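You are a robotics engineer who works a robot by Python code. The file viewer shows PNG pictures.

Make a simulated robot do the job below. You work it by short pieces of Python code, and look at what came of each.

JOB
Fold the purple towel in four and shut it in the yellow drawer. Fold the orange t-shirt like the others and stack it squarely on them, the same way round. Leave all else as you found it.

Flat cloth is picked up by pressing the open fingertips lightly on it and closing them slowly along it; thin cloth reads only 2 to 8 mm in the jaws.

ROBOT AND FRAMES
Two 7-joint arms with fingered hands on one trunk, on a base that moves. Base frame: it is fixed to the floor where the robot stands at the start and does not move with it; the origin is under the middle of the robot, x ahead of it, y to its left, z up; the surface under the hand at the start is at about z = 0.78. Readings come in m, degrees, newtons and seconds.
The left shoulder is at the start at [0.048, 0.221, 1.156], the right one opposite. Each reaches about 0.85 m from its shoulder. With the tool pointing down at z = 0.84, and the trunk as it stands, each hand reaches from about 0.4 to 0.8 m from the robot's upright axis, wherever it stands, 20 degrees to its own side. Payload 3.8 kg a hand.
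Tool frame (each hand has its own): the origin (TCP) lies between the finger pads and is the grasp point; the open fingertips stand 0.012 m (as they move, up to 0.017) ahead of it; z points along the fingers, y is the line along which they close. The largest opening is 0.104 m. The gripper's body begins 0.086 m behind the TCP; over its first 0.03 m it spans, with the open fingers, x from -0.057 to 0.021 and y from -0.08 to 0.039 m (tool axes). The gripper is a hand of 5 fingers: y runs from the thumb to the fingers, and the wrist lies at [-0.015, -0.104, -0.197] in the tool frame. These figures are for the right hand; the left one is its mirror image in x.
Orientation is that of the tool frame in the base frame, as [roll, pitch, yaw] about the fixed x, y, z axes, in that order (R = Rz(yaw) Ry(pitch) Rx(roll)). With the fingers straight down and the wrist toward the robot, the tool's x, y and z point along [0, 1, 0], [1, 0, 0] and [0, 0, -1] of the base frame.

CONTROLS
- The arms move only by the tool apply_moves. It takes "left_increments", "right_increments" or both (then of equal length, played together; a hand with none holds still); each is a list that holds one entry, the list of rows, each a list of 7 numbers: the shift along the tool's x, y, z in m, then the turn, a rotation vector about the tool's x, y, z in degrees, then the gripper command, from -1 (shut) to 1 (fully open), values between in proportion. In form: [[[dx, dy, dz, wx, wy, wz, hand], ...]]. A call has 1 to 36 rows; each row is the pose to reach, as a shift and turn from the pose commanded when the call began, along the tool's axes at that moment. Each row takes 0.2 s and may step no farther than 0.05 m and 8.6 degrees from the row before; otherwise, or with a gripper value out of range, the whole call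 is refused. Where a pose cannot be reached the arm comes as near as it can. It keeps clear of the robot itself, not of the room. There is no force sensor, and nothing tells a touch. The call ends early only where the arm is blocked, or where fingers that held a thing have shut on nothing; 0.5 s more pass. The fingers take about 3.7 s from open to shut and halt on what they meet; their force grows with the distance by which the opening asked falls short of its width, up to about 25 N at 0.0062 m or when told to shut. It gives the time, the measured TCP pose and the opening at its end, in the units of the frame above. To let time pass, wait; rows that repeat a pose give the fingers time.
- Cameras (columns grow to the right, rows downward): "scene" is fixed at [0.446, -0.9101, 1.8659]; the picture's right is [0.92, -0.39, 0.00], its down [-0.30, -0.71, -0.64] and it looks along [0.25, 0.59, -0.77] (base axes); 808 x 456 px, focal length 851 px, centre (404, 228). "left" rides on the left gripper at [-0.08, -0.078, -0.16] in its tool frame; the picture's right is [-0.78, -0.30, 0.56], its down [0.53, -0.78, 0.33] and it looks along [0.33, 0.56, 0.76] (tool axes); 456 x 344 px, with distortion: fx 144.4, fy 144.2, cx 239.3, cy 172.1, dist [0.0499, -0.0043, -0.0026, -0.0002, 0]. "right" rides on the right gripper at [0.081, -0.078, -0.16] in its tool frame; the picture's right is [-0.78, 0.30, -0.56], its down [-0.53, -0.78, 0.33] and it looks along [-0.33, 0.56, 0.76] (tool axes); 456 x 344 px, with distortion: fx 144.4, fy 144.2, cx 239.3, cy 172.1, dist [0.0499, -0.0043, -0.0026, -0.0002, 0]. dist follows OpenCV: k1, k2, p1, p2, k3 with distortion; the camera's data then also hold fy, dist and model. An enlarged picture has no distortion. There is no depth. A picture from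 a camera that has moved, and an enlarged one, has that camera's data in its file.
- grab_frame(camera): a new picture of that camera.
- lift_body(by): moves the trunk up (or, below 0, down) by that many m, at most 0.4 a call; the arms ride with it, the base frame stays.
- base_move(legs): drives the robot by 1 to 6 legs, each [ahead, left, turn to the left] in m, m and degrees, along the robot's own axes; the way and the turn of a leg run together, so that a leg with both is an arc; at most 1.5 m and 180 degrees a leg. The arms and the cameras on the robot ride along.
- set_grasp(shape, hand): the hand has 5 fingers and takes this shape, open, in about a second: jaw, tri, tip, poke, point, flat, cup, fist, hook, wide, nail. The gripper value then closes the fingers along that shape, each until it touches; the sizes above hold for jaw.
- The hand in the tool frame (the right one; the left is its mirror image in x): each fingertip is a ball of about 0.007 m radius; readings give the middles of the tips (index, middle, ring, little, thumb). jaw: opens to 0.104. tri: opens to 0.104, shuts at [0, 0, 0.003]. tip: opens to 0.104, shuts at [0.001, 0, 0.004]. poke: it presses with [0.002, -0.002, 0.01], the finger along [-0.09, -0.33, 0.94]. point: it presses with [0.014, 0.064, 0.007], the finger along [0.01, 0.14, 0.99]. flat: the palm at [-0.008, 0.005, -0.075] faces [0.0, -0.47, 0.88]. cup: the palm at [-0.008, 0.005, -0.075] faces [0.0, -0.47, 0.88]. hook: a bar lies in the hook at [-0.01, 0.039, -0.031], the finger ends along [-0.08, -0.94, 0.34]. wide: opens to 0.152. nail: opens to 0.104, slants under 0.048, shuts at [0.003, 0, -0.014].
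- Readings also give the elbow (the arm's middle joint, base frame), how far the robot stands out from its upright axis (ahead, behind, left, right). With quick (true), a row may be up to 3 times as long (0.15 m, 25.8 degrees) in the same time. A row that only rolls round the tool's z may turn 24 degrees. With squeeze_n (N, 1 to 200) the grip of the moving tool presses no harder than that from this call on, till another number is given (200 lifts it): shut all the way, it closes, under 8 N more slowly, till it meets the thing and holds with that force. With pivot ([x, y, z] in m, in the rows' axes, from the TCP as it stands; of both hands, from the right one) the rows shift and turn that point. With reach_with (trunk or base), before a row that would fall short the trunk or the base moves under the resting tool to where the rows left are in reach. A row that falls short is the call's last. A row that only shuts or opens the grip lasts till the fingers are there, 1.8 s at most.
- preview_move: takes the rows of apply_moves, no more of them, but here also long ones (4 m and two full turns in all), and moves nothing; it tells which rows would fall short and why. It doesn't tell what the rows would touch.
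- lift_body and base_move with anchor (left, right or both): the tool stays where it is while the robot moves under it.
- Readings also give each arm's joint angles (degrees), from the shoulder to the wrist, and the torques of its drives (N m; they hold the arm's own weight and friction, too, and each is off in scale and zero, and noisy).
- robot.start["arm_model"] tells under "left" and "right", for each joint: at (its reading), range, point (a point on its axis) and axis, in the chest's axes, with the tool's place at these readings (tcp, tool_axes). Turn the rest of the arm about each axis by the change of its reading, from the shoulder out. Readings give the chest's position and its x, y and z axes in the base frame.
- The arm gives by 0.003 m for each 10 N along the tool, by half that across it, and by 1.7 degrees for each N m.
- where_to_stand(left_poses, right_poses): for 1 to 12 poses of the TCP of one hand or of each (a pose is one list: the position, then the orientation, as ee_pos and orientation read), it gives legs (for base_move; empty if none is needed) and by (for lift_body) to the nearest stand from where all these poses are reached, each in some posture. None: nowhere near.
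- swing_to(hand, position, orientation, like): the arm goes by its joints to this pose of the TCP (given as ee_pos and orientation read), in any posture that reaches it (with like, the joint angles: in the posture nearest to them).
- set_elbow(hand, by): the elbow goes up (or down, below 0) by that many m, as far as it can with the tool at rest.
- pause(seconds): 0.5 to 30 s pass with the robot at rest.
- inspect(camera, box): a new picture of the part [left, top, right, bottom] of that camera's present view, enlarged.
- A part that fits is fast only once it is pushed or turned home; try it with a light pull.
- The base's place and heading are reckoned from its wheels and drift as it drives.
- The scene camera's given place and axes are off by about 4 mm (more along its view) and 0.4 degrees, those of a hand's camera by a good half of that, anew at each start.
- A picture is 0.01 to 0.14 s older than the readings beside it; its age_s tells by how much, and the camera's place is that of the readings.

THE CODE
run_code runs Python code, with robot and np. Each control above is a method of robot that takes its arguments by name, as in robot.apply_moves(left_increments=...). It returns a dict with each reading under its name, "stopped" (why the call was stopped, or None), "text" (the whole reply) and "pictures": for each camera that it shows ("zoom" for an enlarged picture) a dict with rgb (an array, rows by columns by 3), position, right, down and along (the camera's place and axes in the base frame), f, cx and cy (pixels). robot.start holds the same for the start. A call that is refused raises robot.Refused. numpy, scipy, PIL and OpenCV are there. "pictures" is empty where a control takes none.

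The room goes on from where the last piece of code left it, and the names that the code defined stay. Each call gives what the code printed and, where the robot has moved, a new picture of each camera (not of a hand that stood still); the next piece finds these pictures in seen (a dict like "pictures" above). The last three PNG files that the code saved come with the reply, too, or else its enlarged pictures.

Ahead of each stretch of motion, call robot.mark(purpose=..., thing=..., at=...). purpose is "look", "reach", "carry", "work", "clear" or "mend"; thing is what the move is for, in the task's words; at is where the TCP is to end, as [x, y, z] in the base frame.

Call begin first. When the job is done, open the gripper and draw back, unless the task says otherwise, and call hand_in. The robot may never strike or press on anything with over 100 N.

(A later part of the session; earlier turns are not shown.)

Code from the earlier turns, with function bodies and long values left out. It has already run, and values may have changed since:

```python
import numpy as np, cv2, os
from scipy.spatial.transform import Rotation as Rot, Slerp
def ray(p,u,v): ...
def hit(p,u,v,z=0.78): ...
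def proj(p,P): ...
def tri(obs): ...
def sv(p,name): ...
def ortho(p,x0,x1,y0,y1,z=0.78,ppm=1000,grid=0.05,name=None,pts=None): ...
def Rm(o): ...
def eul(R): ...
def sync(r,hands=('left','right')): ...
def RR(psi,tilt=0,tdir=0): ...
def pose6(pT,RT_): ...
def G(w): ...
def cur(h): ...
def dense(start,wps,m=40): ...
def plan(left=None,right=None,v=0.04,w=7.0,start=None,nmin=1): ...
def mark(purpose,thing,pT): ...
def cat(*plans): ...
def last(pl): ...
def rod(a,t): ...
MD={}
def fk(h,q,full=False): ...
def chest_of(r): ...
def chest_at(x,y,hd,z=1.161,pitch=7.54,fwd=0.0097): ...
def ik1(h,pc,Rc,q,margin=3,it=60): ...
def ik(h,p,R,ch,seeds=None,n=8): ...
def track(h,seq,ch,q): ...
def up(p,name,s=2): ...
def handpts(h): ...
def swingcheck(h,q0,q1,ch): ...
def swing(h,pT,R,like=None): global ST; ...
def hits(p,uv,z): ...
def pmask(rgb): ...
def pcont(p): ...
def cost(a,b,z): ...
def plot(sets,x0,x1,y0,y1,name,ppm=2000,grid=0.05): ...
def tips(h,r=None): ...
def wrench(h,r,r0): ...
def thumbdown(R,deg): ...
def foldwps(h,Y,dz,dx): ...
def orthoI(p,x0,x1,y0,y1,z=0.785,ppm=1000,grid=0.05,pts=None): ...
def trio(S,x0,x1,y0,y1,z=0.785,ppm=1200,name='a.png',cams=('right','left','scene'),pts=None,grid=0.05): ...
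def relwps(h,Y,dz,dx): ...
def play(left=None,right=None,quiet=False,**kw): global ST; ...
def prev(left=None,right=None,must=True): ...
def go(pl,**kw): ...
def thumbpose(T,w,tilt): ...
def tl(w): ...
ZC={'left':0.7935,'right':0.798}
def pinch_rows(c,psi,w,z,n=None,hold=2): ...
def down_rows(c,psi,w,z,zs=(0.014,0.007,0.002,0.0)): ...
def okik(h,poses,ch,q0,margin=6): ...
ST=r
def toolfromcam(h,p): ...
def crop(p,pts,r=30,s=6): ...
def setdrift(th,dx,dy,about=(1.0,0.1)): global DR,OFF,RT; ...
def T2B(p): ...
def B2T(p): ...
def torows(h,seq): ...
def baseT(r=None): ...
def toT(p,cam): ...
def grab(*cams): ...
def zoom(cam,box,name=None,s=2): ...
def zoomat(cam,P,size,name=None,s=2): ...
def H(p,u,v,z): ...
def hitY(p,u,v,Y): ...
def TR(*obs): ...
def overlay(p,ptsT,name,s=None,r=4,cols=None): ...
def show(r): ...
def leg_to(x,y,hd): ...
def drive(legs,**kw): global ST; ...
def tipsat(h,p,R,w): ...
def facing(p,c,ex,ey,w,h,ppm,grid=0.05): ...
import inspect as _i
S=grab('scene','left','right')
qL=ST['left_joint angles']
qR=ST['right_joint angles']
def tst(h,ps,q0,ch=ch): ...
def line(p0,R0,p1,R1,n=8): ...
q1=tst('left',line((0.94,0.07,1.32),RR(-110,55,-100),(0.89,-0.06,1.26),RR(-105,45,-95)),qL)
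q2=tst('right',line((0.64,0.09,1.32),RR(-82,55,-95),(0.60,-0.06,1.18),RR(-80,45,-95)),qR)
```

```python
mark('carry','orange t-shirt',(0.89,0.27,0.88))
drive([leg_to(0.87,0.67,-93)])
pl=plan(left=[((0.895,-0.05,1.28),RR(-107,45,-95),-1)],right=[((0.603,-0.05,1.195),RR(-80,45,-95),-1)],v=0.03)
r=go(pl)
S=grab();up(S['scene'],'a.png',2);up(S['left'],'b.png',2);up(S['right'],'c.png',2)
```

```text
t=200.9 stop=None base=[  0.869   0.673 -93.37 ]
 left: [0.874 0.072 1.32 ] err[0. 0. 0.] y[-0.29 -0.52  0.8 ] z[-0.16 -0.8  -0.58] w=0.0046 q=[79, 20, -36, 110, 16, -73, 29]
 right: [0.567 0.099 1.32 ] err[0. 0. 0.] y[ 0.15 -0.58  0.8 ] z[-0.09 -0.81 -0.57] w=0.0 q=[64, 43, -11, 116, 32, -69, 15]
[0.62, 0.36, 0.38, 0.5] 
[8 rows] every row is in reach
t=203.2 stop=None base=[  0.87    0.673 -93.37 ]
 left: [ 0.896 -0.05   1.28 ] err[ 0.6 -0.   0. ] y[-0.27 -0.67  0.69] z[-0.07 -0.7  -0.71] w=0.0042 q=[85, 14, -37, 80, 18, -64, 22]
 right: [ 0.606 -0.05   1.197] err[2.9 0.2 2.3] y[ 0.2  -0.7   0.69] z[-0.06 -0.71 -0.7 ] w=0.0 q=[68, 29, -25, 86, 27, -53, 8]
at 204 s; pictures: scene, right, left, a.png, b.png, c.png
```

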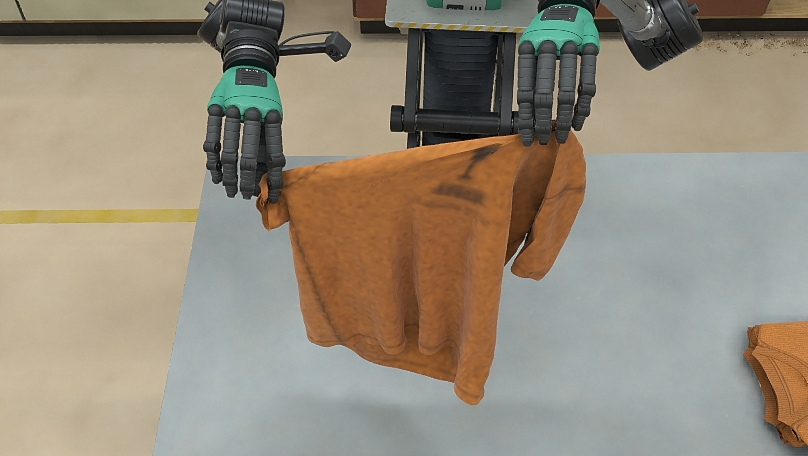

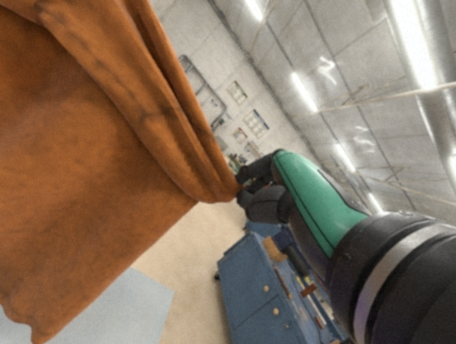

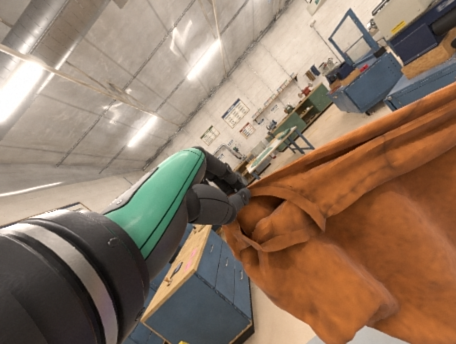

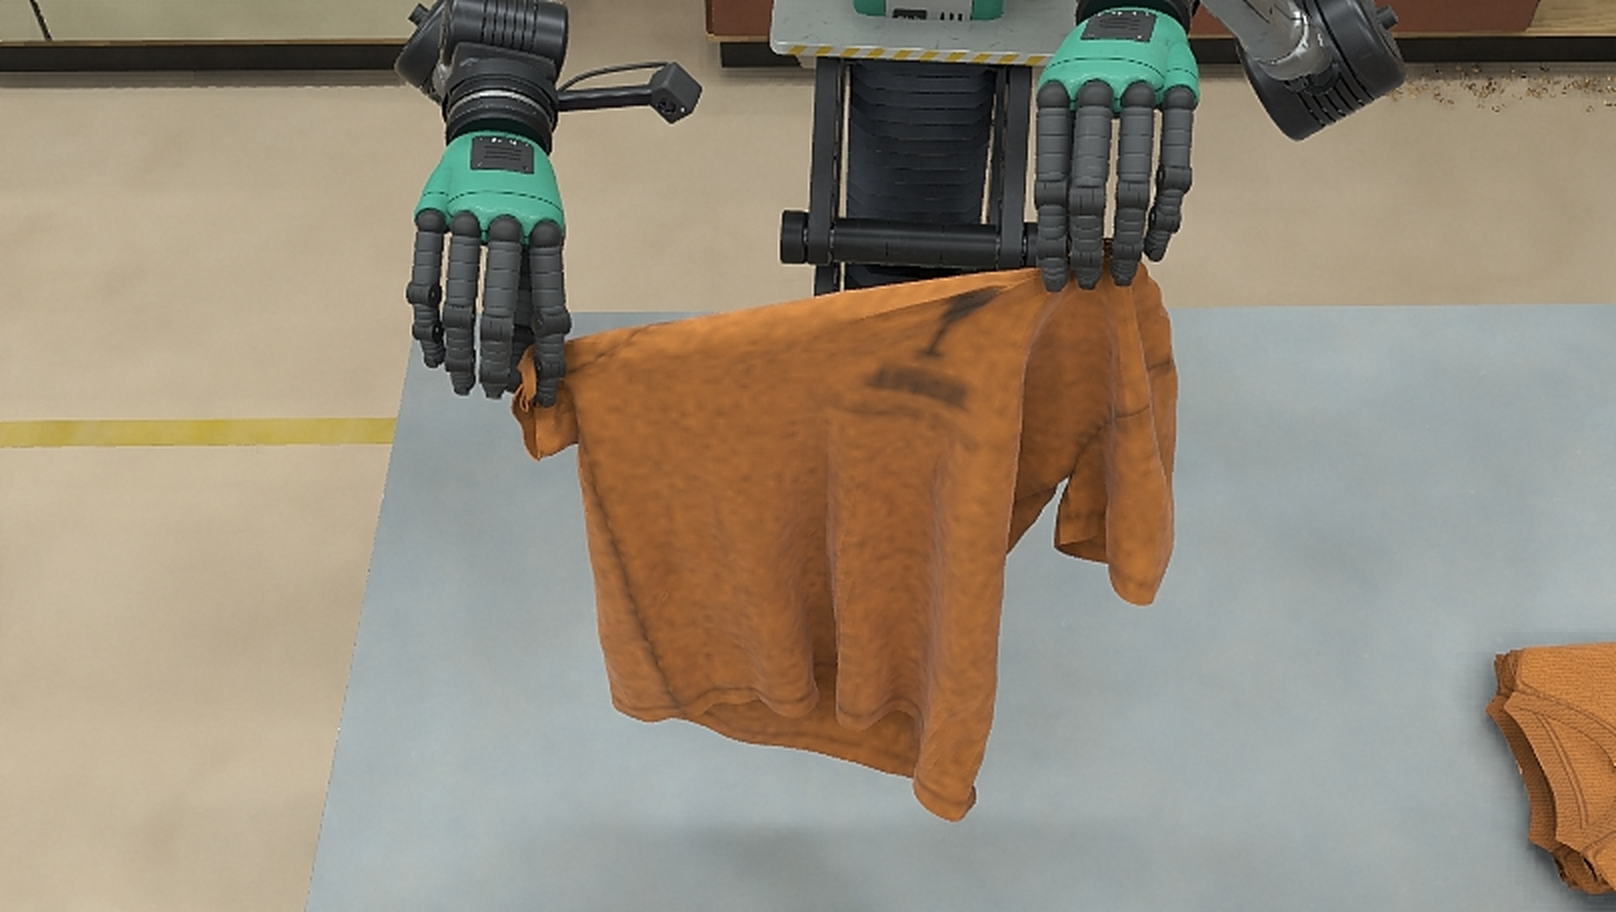

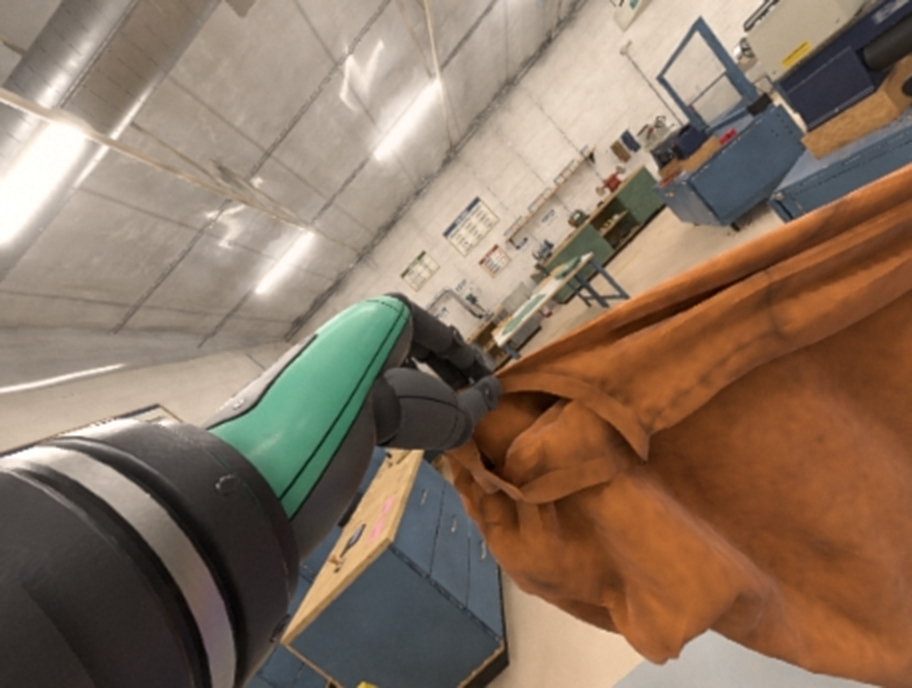

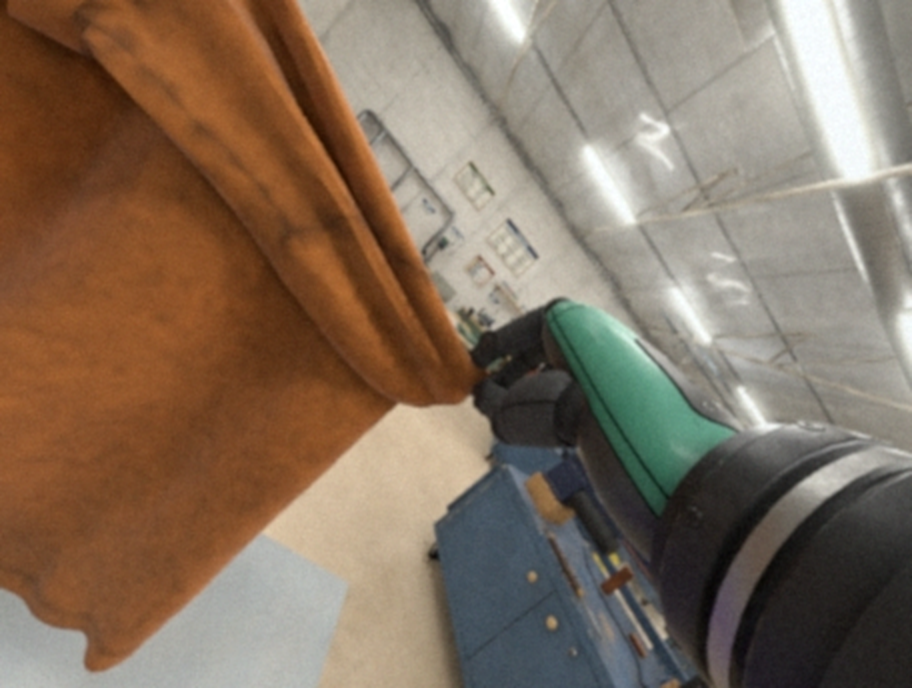

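```python
z1=zoom('scene',(270,230,570,430),'a.png',2)
z2=zoom('right',(0,150,200,344),'b.png',2)
z3=zoom('left',(240,190,456,344),'c.png',2)
for u,v in[(620,712),(675,705),(950,818),(915,775)]: print(hitY(dict(S['scene'],s=2),u,v,-0.05))
```

```text
[ 0.639 -0.05   0.873]
[ 0.677 -0.05   0.882]
[ 0.872 -0.05   0.724]
[ 0.843 -0.05   0.788]
at 206 s; pictures: a.png, b.png, c.png
```

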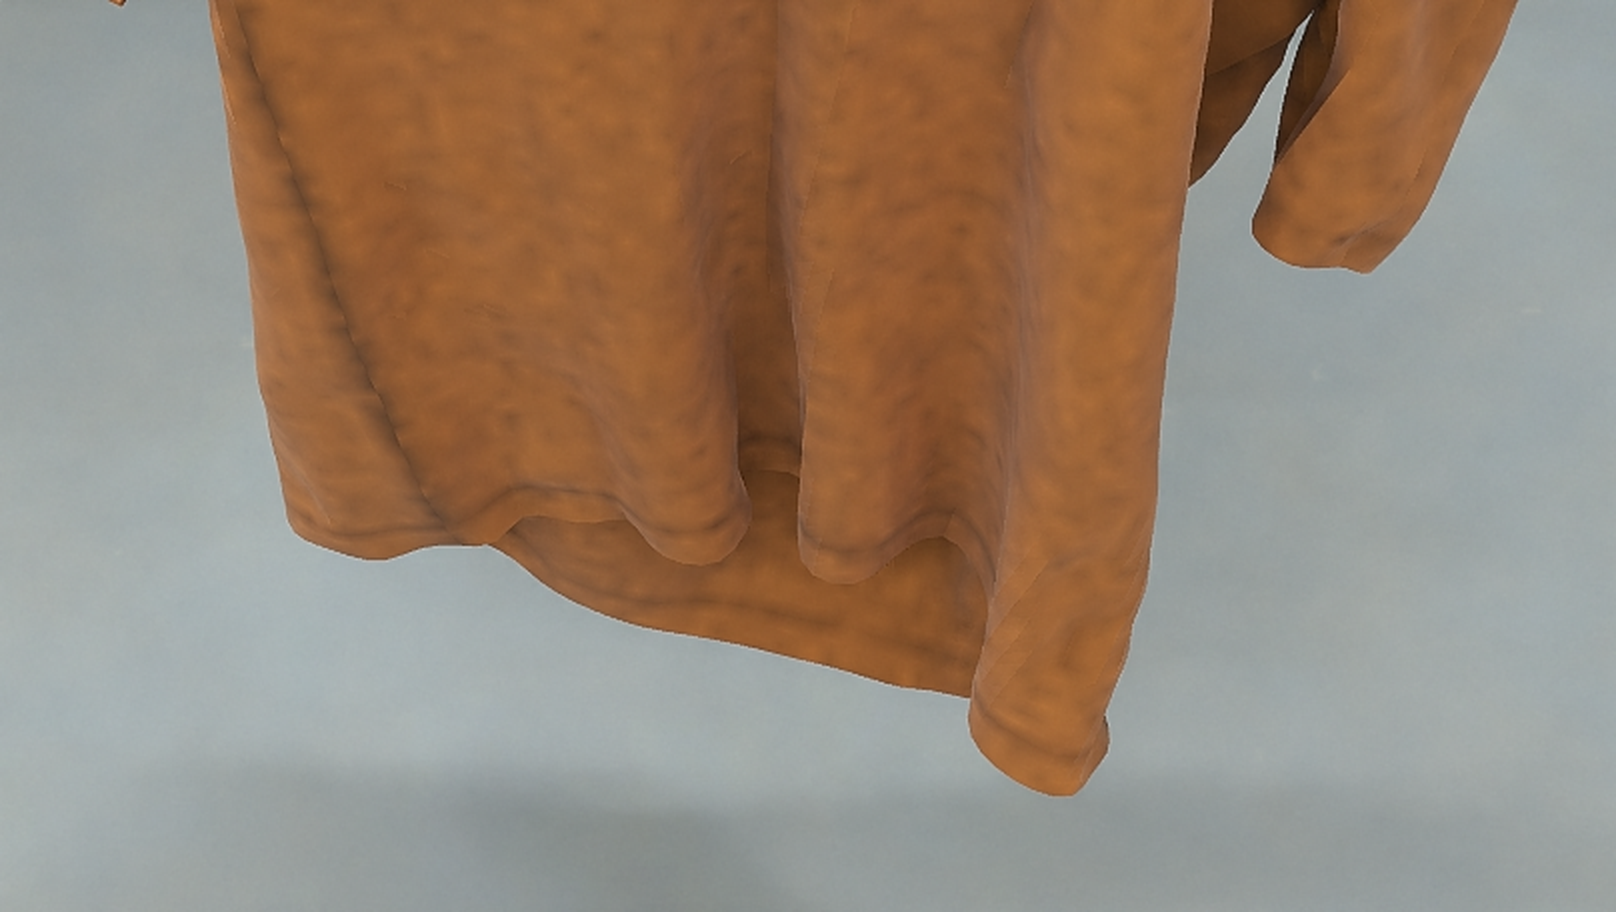

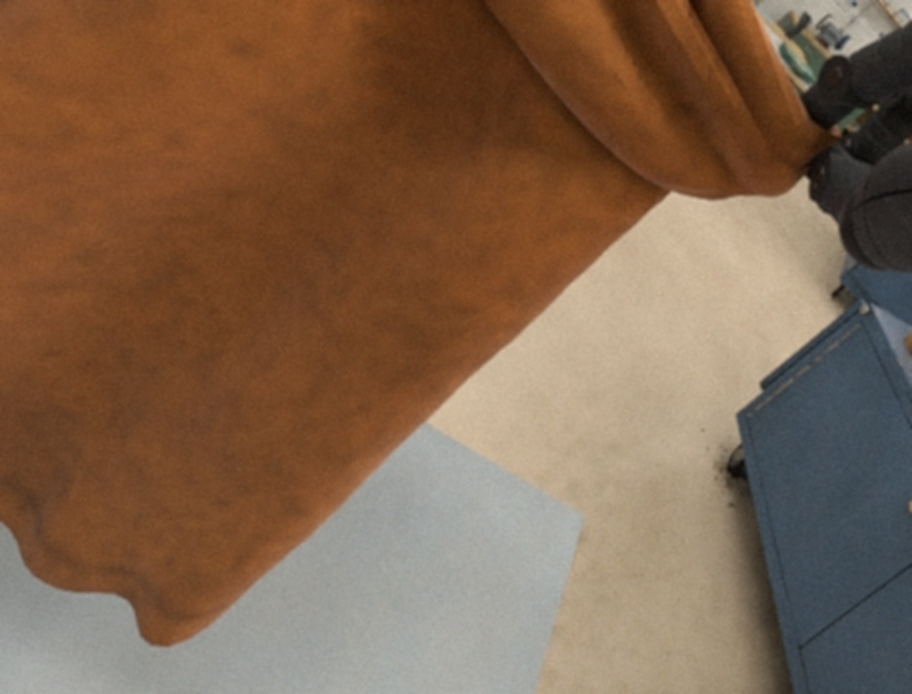

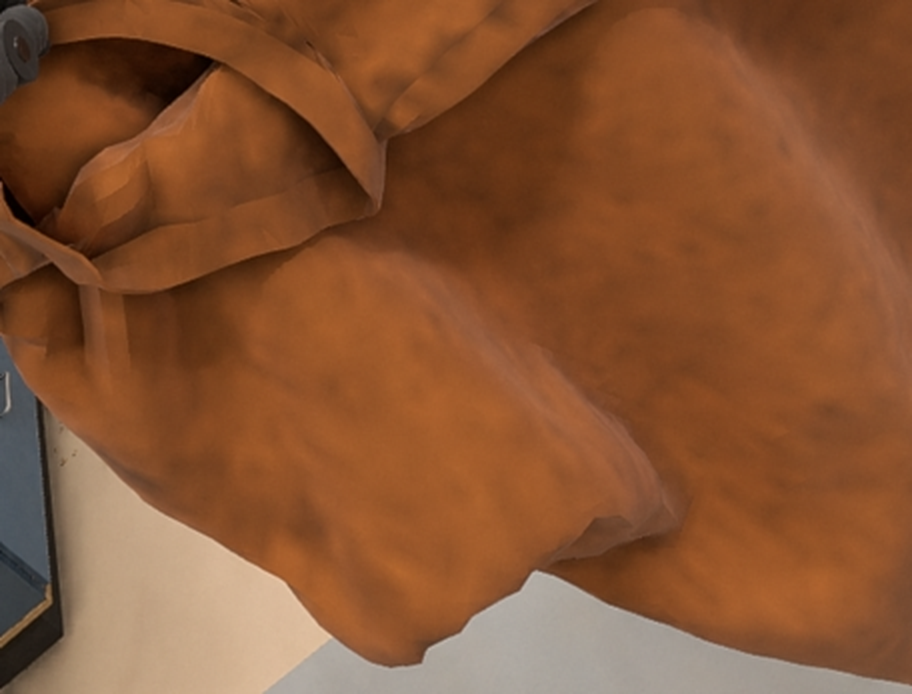

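```python
mark('carry','orange t-shirt',(0.89,0.28,0.85))
p1=plan(left=[((0.895,0.27,0.935),RR(-110,5,-95),-1)],right=[((0.605,0.25,0.855),RR(-78,3,-95),-1)],v=0.028)
p2=plan(left=[((0.89,0.28,0.85),RR(-110,0,-95),-1)],right=[((0.61,0.255,0.825),RR(-78,0,-95),-1)],v=0.025,start=last(p1))
r=go(cat(p1,p2))
S=grab();up(S['scene'],'a.png',2)
```

```text
[25 rows] every row is in reach
t=211.7 stop=None base=[  0.87    0.673 -93.37 ]
 left: [0.892 0.28  0.85 ] err[ 1.6 -0.  -0.1] y[-0.34 -0.94  0.  ] z[-0.  0. -1.] w=0.0027 q=[31, 36, -52, 132, 16, -87, 48]
 right: [0.611 0.255 0.825] err[ 0.7 -0.2  0.2] y[ 0.21 -0.98  0.  ] z[-0. -0. -1.] w=0.0 q=[3, 56, -13, 128, 38, -64, 25]
at 212 s; pictures: scene, right, left, a.png
```

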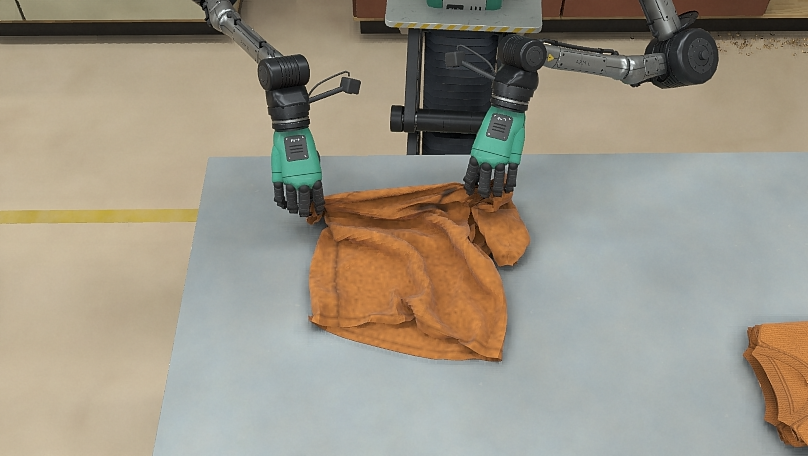

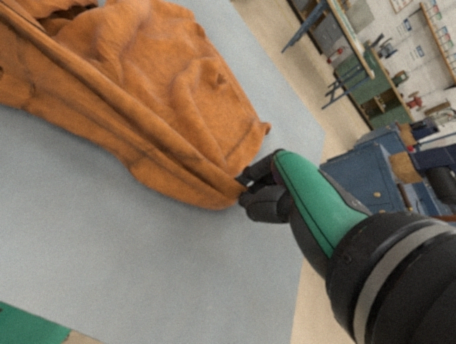

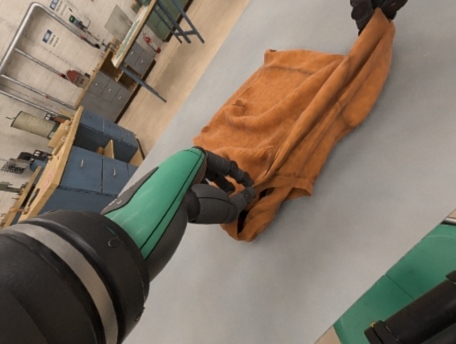

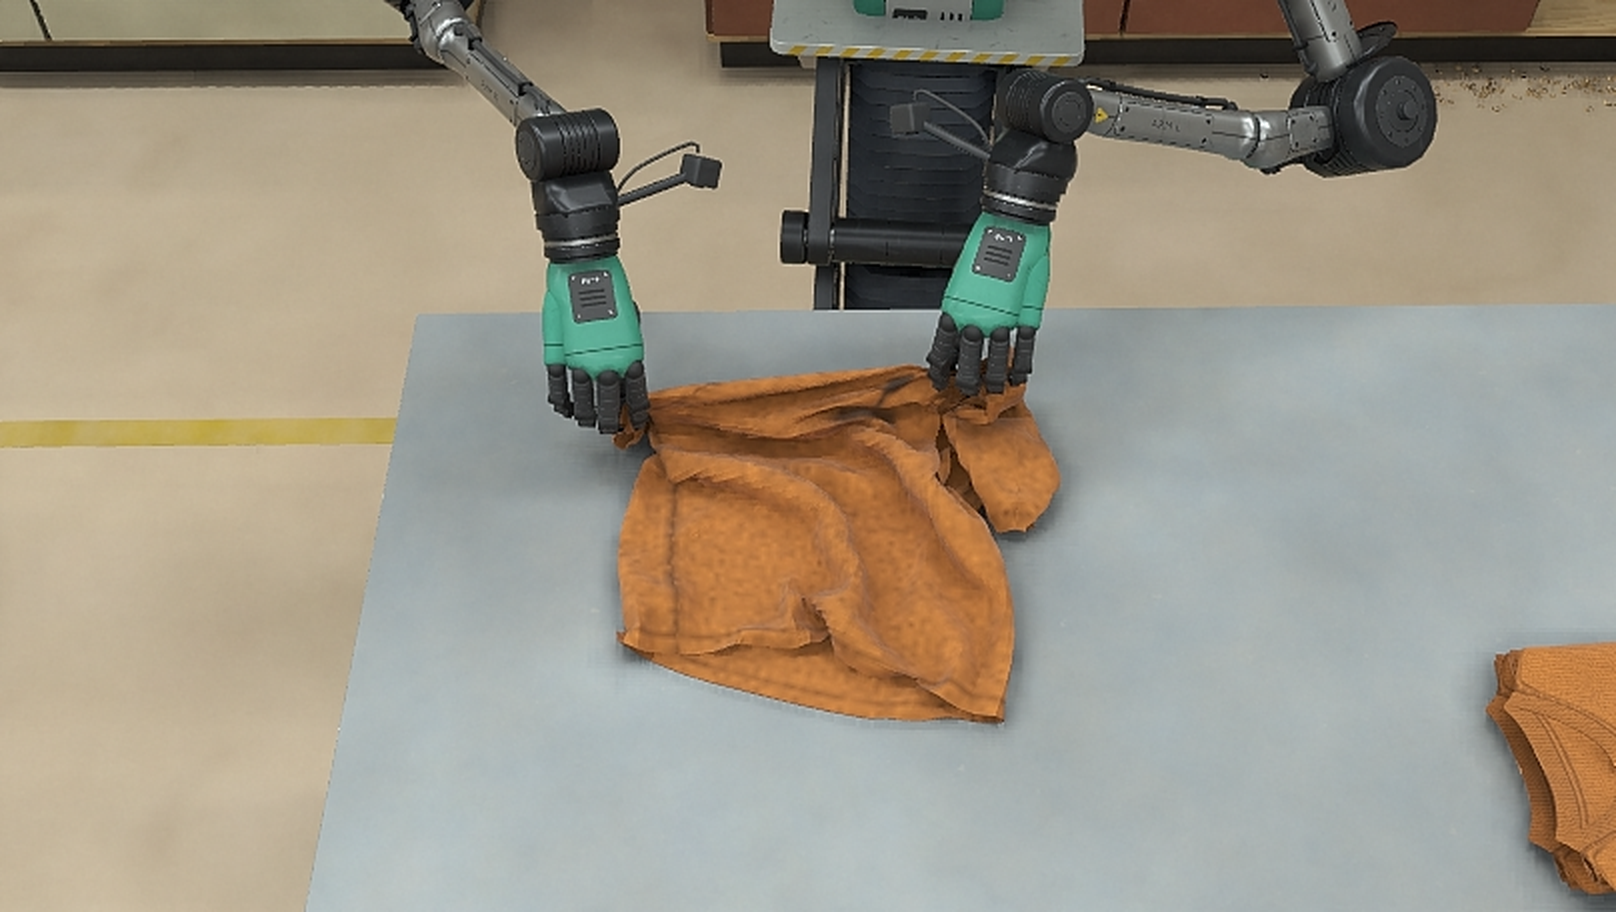

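```python
z1=zoom('scene',(280,160,560,380),'a.png',2)
trio(S,0.52,1.05,-0.12,0.42,z=0.79,ppm=1000,name='b.png')
z3=zoom('left',(190,20,410,250),'c.png',2)
print([ (k,np.round(proj(S['scene'],t)*2).tolist()) for k,t in(('L',tips('left')),('R',tips('right')))])
```

```text
[('L', [[937.0, 392.0], [971.0, 388.0], [994.0, 390.0], [1010.0, 385.0], [942.0, 375.0]]), ('R', [[631.0, 432.0], [603.0, 430.0], [582.0, 428.0], [563.0, 422.0], [615.0, 429.0]])]
at 212 s; pictures: a.png, b.png, c.png
```

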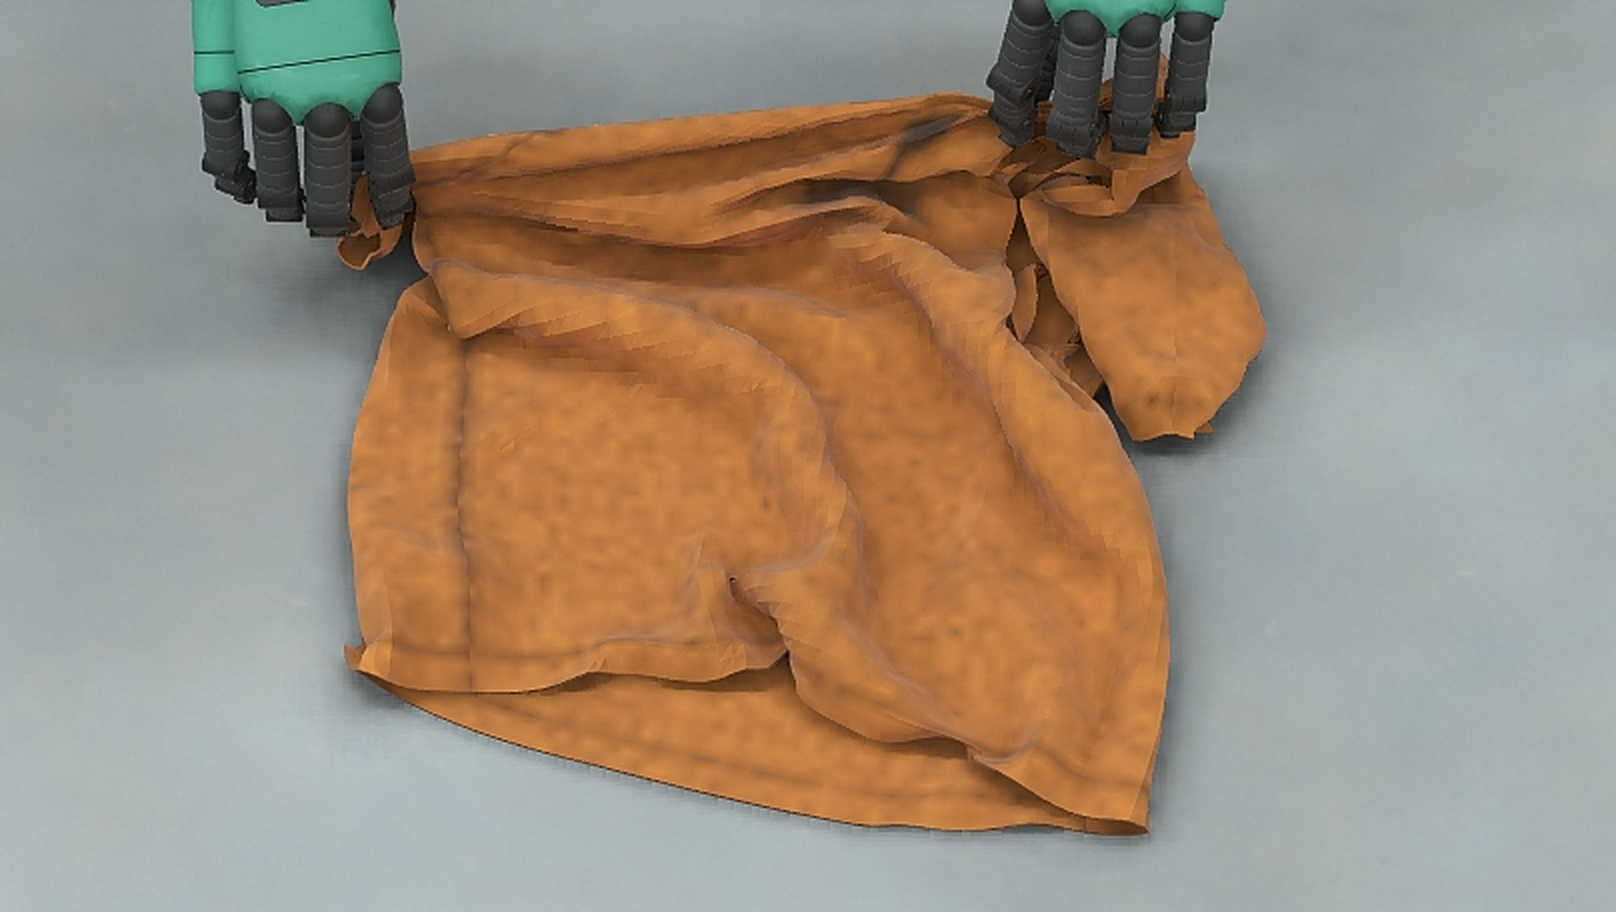

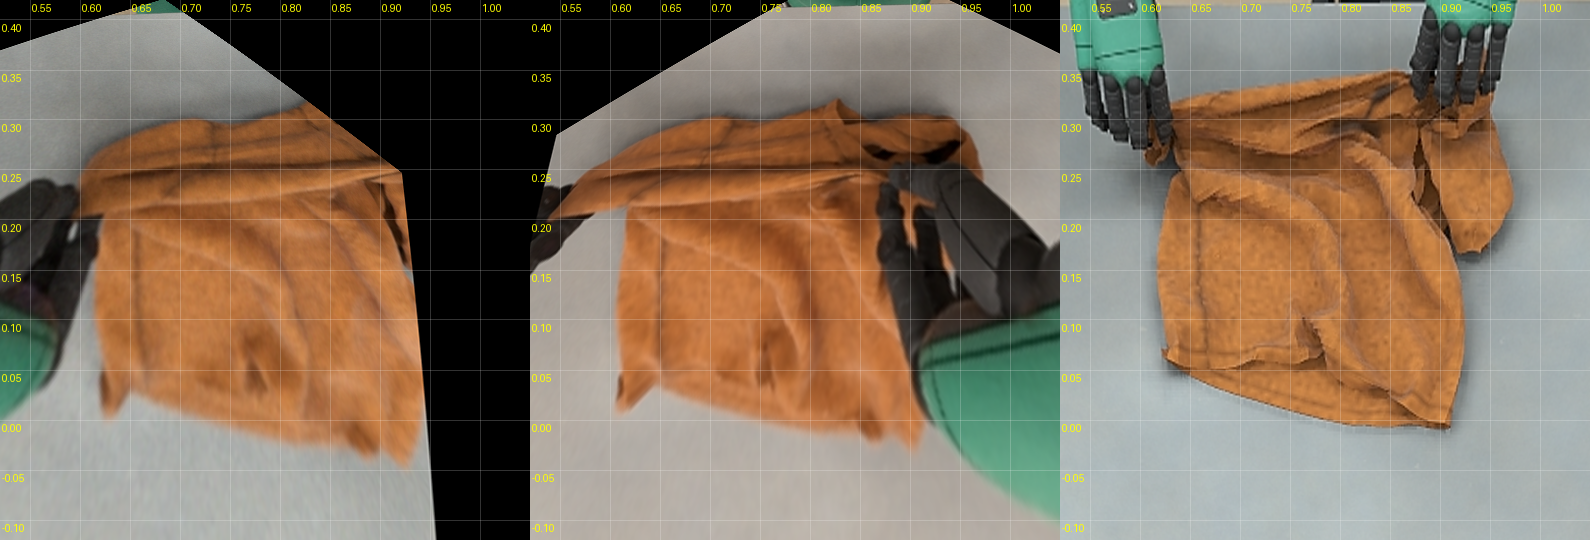

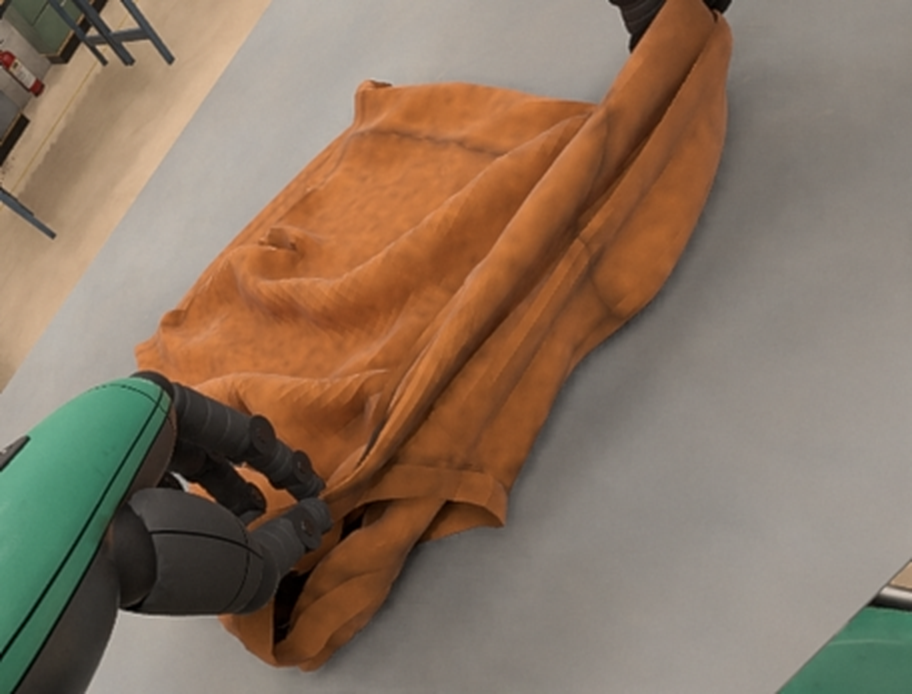

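```python
mark('clear','orange t-shirt',(0.90,0.25,0.94))
pL,RL=cur('left');pR,RRt=cur('right')
o={'left':[(pL,RL,G(0.04))],'right':[(pR,RRt,G(0.04))]}
p2=plan(left=[((0.90,0.25,0.95),RL,G(0.065))],right=[((0.63,0.24,0.94),RRt,G(0.065))],v=0.03,start=last(o))
r=go(cat(o,p2))
S=grab()
z1=zoom('scene',(280,150,560,380),'a.png',2)
trio(S,0.52,1.05,-0.08,0.42,z=0.795,ppm=1000,name='b.png')
z3=zoomat('left',(0.9,0.27,0.8),0.25,'c.png',2)
```

```text
[6 rows] every row is in reach
t=214.5 stop=None base=[  0.87    0.673 -93.37 ]
 left: [0.902 0.25  0.95 ] err[ 1.7 -0.3 -0.4] y[-0.34 -0.94  0.  ] z[-0.  0. -1.] w=0.0631 q=[43, 31, -42, 132, 30, -101, 43]
 right: [0.631 0.24  0.94 ] err[1.2 0.4 0.1] y[ 0.21 -0.98  0.  ] z[-0.01 -0.   -1.  ] w=0.0654 q=[23, 54, -14, 132, 48, -84, 27]
at 215 s; pictures: scene, right, left, a.png, b.png, c.png
```

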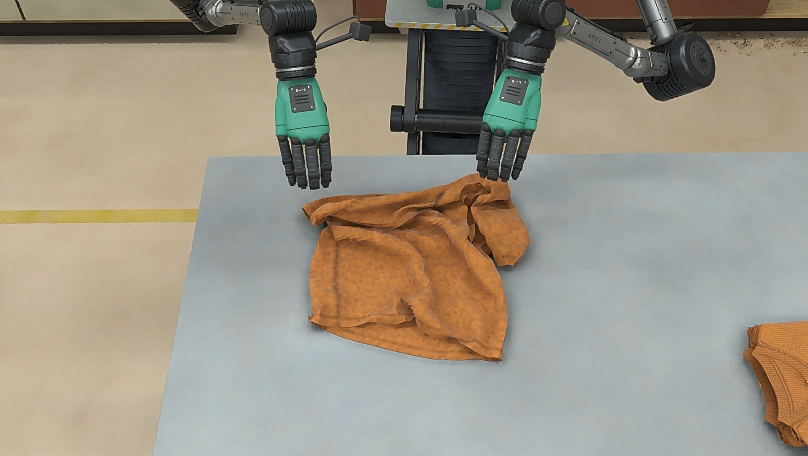

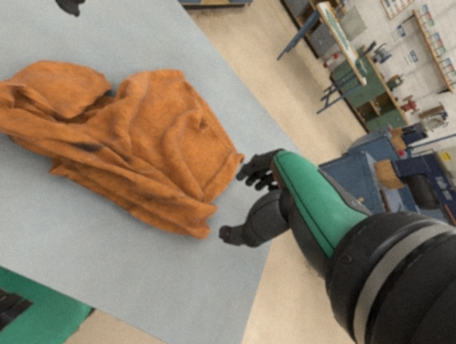

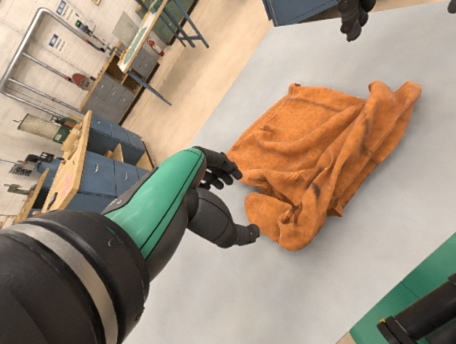

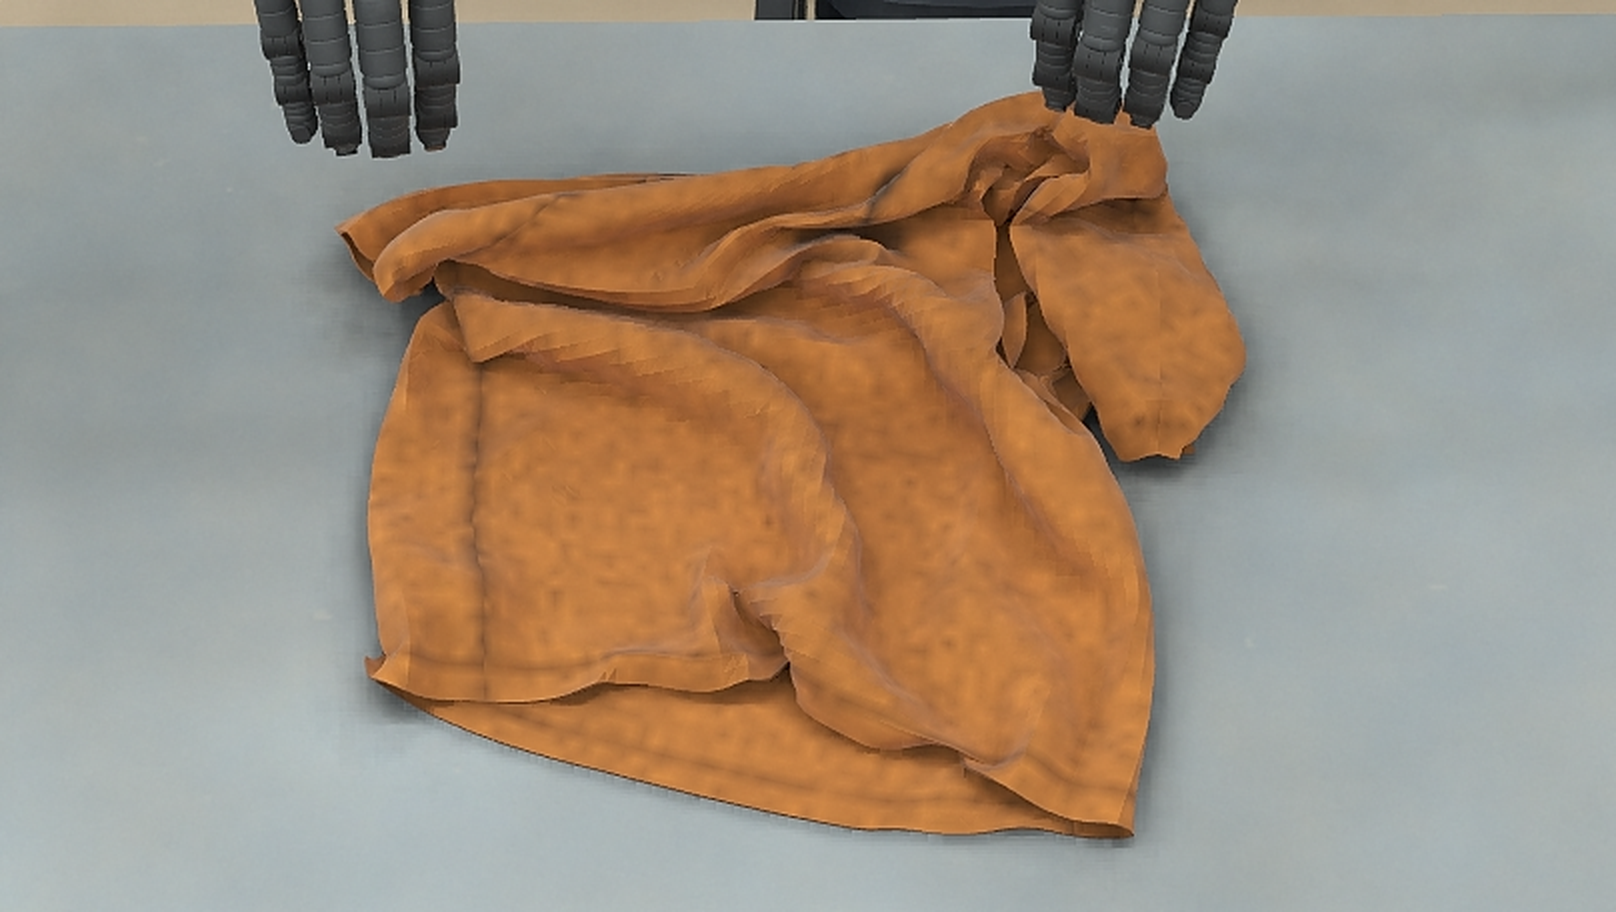

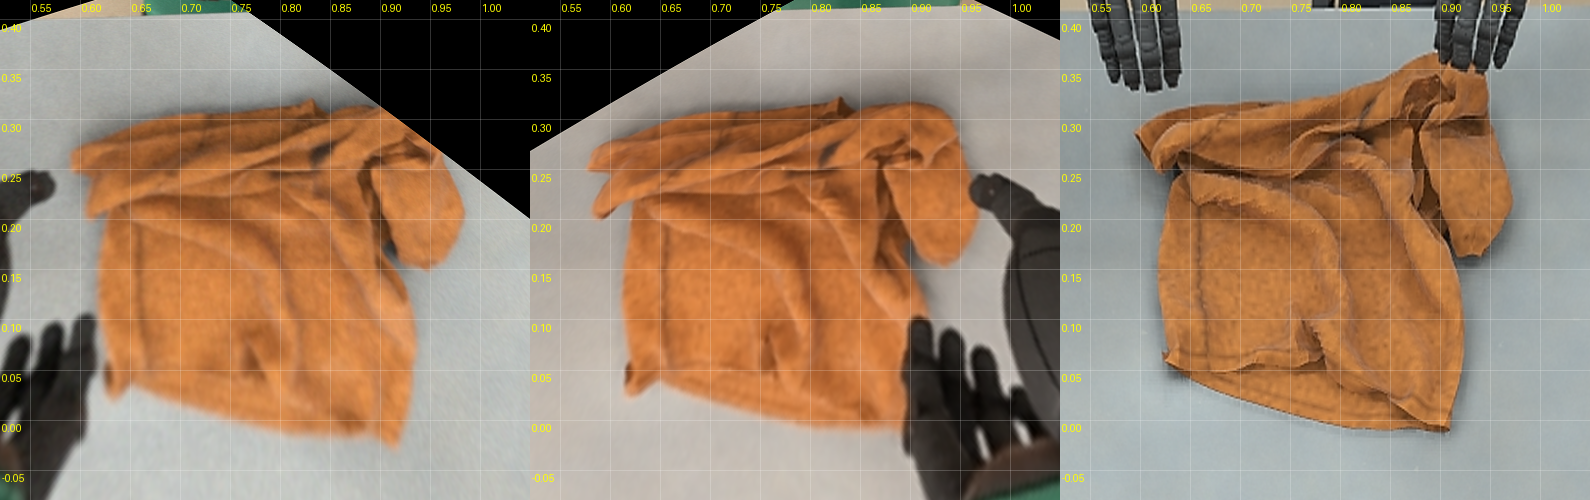

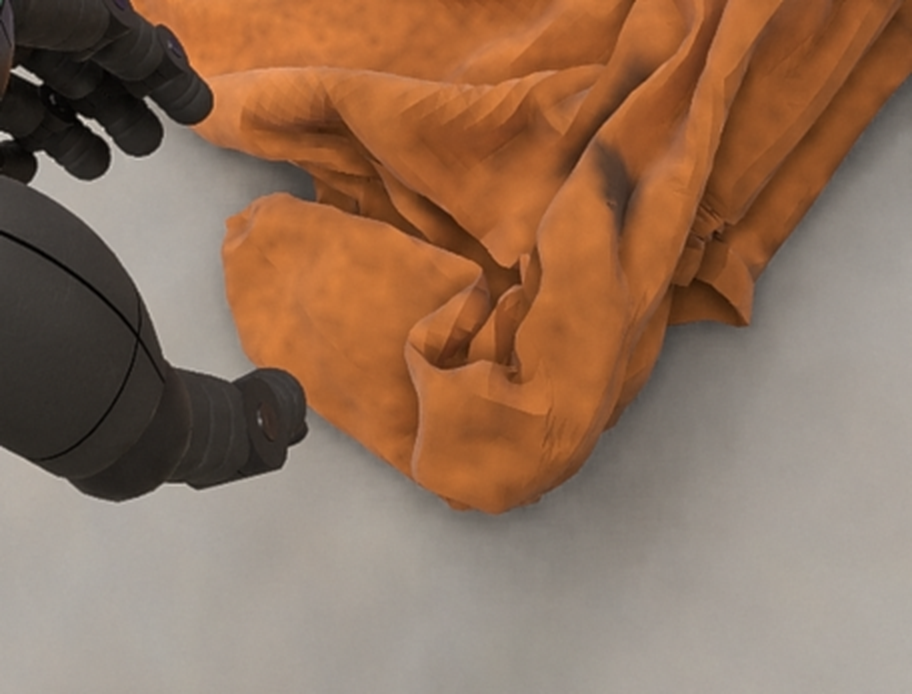

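```python
ch=chest_of(ST);qL=ST['left_joint angles'];qR=ST['right_joint angles']
zs=z1
print('c1',H(zs,372,672,0.80),'seam1',H(zs,487,697,0.79),'c2',H(zs,1133,832,0.795),H(zs,1075,825,0.787), 'edge2',H(zs,1152,680,0.795),'edge1',H(zs,370,530,0.795))
print([np.round(proj(zs,t)*2).tolist() for t in (tips('left'),tips('right'))])
for Y in (0.27,0.30,0.33):
  for yaw in (0,20,40,60):
    out=[]
    for tilt in (0,20,40):
        eL,qs=okik('left',line((0.9,0.05,1.0),RR(-95),(0.895,Y,1.22),RR(-90-yaw,tilt,-90-yaw),6),ch,qL)
        eR,qs2=okik('right',line((0.63,0.08,1.0),RR(-90),(0.63,Y,1.22),RR(-90+yaw,tilt,-90+yaw),6),ch,qR)
        out.append((round(eL,3),round(eR,3)))
    print(Y,yaw,out)
for Y in (-0.06,-0.09,-0.12,-0.15):
    out=[]
    for tilt in (0,10,20):
        eL,qs=okik('left',line((0.9,0.05,1.0),RR(-95),(0.895,Y,0.80),RR(-95,tilt,-90),6),ch,qL)
        eR,qs2=okik('right',line((0.63,0.08,1.0),RR(-90),(0.63,Y,0.80),RR(-90,tilt,-90),6),ch,qR)
        out.append((round(eL,3),round(eR,3)))
    print(Y,out)
print(MD['left']['lim'])
```

```text
c1 [0.625 0.058 0.8  ] seam1 [0.669 0.054 0.79 ] c2 [ 0.909 -0.009  0.795] [ 0.889 -0.001  0.787] edge2 [0.921 0.058 0.795] edge1 [0.619 0.129 0.795]
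[[[1055.0, 107.0], [1096.0, 120.0], [1139.0, 124.0], [1181.0, 115.0], [1126.0, -29.0]], [[422.0, 148.0], [379.0, 155.0], [332.0, 157.0], [289.0, 144.0], [377.0, 2.0]]]
0.27 0 [(0.0, 0.0), (0.0, 0.0), (0.011, 0.048)]
0.27 20 [(0.0, 0.0), (0.0, 0.0), (0.035, 0.022)]
0.27 40 [(0.0, 0.0), (0.0, 0.0), (0.026, 0.0)]
0.27 60 [(0.0, 0.0), (0.0, 0.0), (0.0, 0.0)]
0.3 0 [(0.0, 0.0), (0.0, 0.007), (0.022, 0.064)]
0.3 20 [(0.0, 0.0), (0.0, 0.0), (0.049, 0.038)]
0.3 40 [(0.0, 0.0), (0.0, 0.0), (0.044, 0.0)]
0.3 60 [(0.0, 0.0), (0.0, 0.0), (0.011, 0.0)]
0.33 0 [(0.0, 0.0), (0.0, 0.02), (0.031, 0.078)]
0.33 20 [(0.0, 0.0), (0.005, 0.004), (0.06, 0.052)]
0.33 40 [(0.0, 0.0), (0.003, 0.0), (0.06, 0.009)]
0.33 60 [(0.0, 0.0), (0.0, 0.0), (0.03, 0.0)]
-0.06 [(0.0, 0.0), (0.0, 0.0), (0.0, 0.0)]
-0.09 [(0.023, 0.024), (0.002, 0.002), (0.0, 0.0)]
-0.12 [(0.054, 0.056), (0.065, 0.029), (0.012, 0.012)]
-0.15 [(0.08, 0.084), (0.06, 0.057), (0.038, 0.039)]
[[ -66.  170.]
 [ -23.  147.]
 [-147.  147.]
 [   2.  144.]
 [-164.  164.]
 [-115.  115.]
 [-172.  172.]]
at 215 s; pictures: none, as the robot has not moved
```

```python
setdrift(-2.4,-0.040,-0.026)
cL=np.array([0.897,0.032]);cR=np.array([0.667,0.098]);W=0.062
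mark('reach','orange t-shirt',(*cL,ZC['left']))
a=plan(left=[((*(cL+[0,0.03]),0.875),RR(-100),G(W)),((*cL,0.822),thumbdown(RR(-100),1.5),G(W))],
       right=[((*(cR+[0,0.02]),0.875),RR(-88),G(W)),((*cR,0.826),thumbdown(RR(-90),1.5),G(W))],v=0.04)
d={'left':down_rows(cL,-100,W,ZC['left']+0.001),'right':down_rows(cR,-90,W,ZC['right']+0.002)}
r=go(cat(a,d))
S=grab()
z1=zoom('scene',(290,260,530,380),'a.png',2)
zoomat('right',(*cR,0.79),0.16,'b.png',2);zoomat('left',(*cL,0.79),0.16,'c.png',2)
```

```text
[13 rows] every row is in reach
t=217.6 stop=None base=[  0.871   0.679 -93.37 ]
 left: [0.898 0.031 0.795] err[ 1.2 -1.4  0.8] y[-0.18 -0.98  0.03] z[-0.01 -0.03 -1.  ] w=0.0608 q=[52, 14, -48, 70, 20, -63, 34]
 right: [0.668 0.098 0.8  ] err[ 1.1 -0.3  0.2] y[ 0.   -1.    0.03] z[ 0.   -0.03 -1.  ] w=0.0619 q=[37, 30, -36, 92, 22, -68, 31]
at 218 s; pictures: scene, right, left, a.png, b.png, c.png
```

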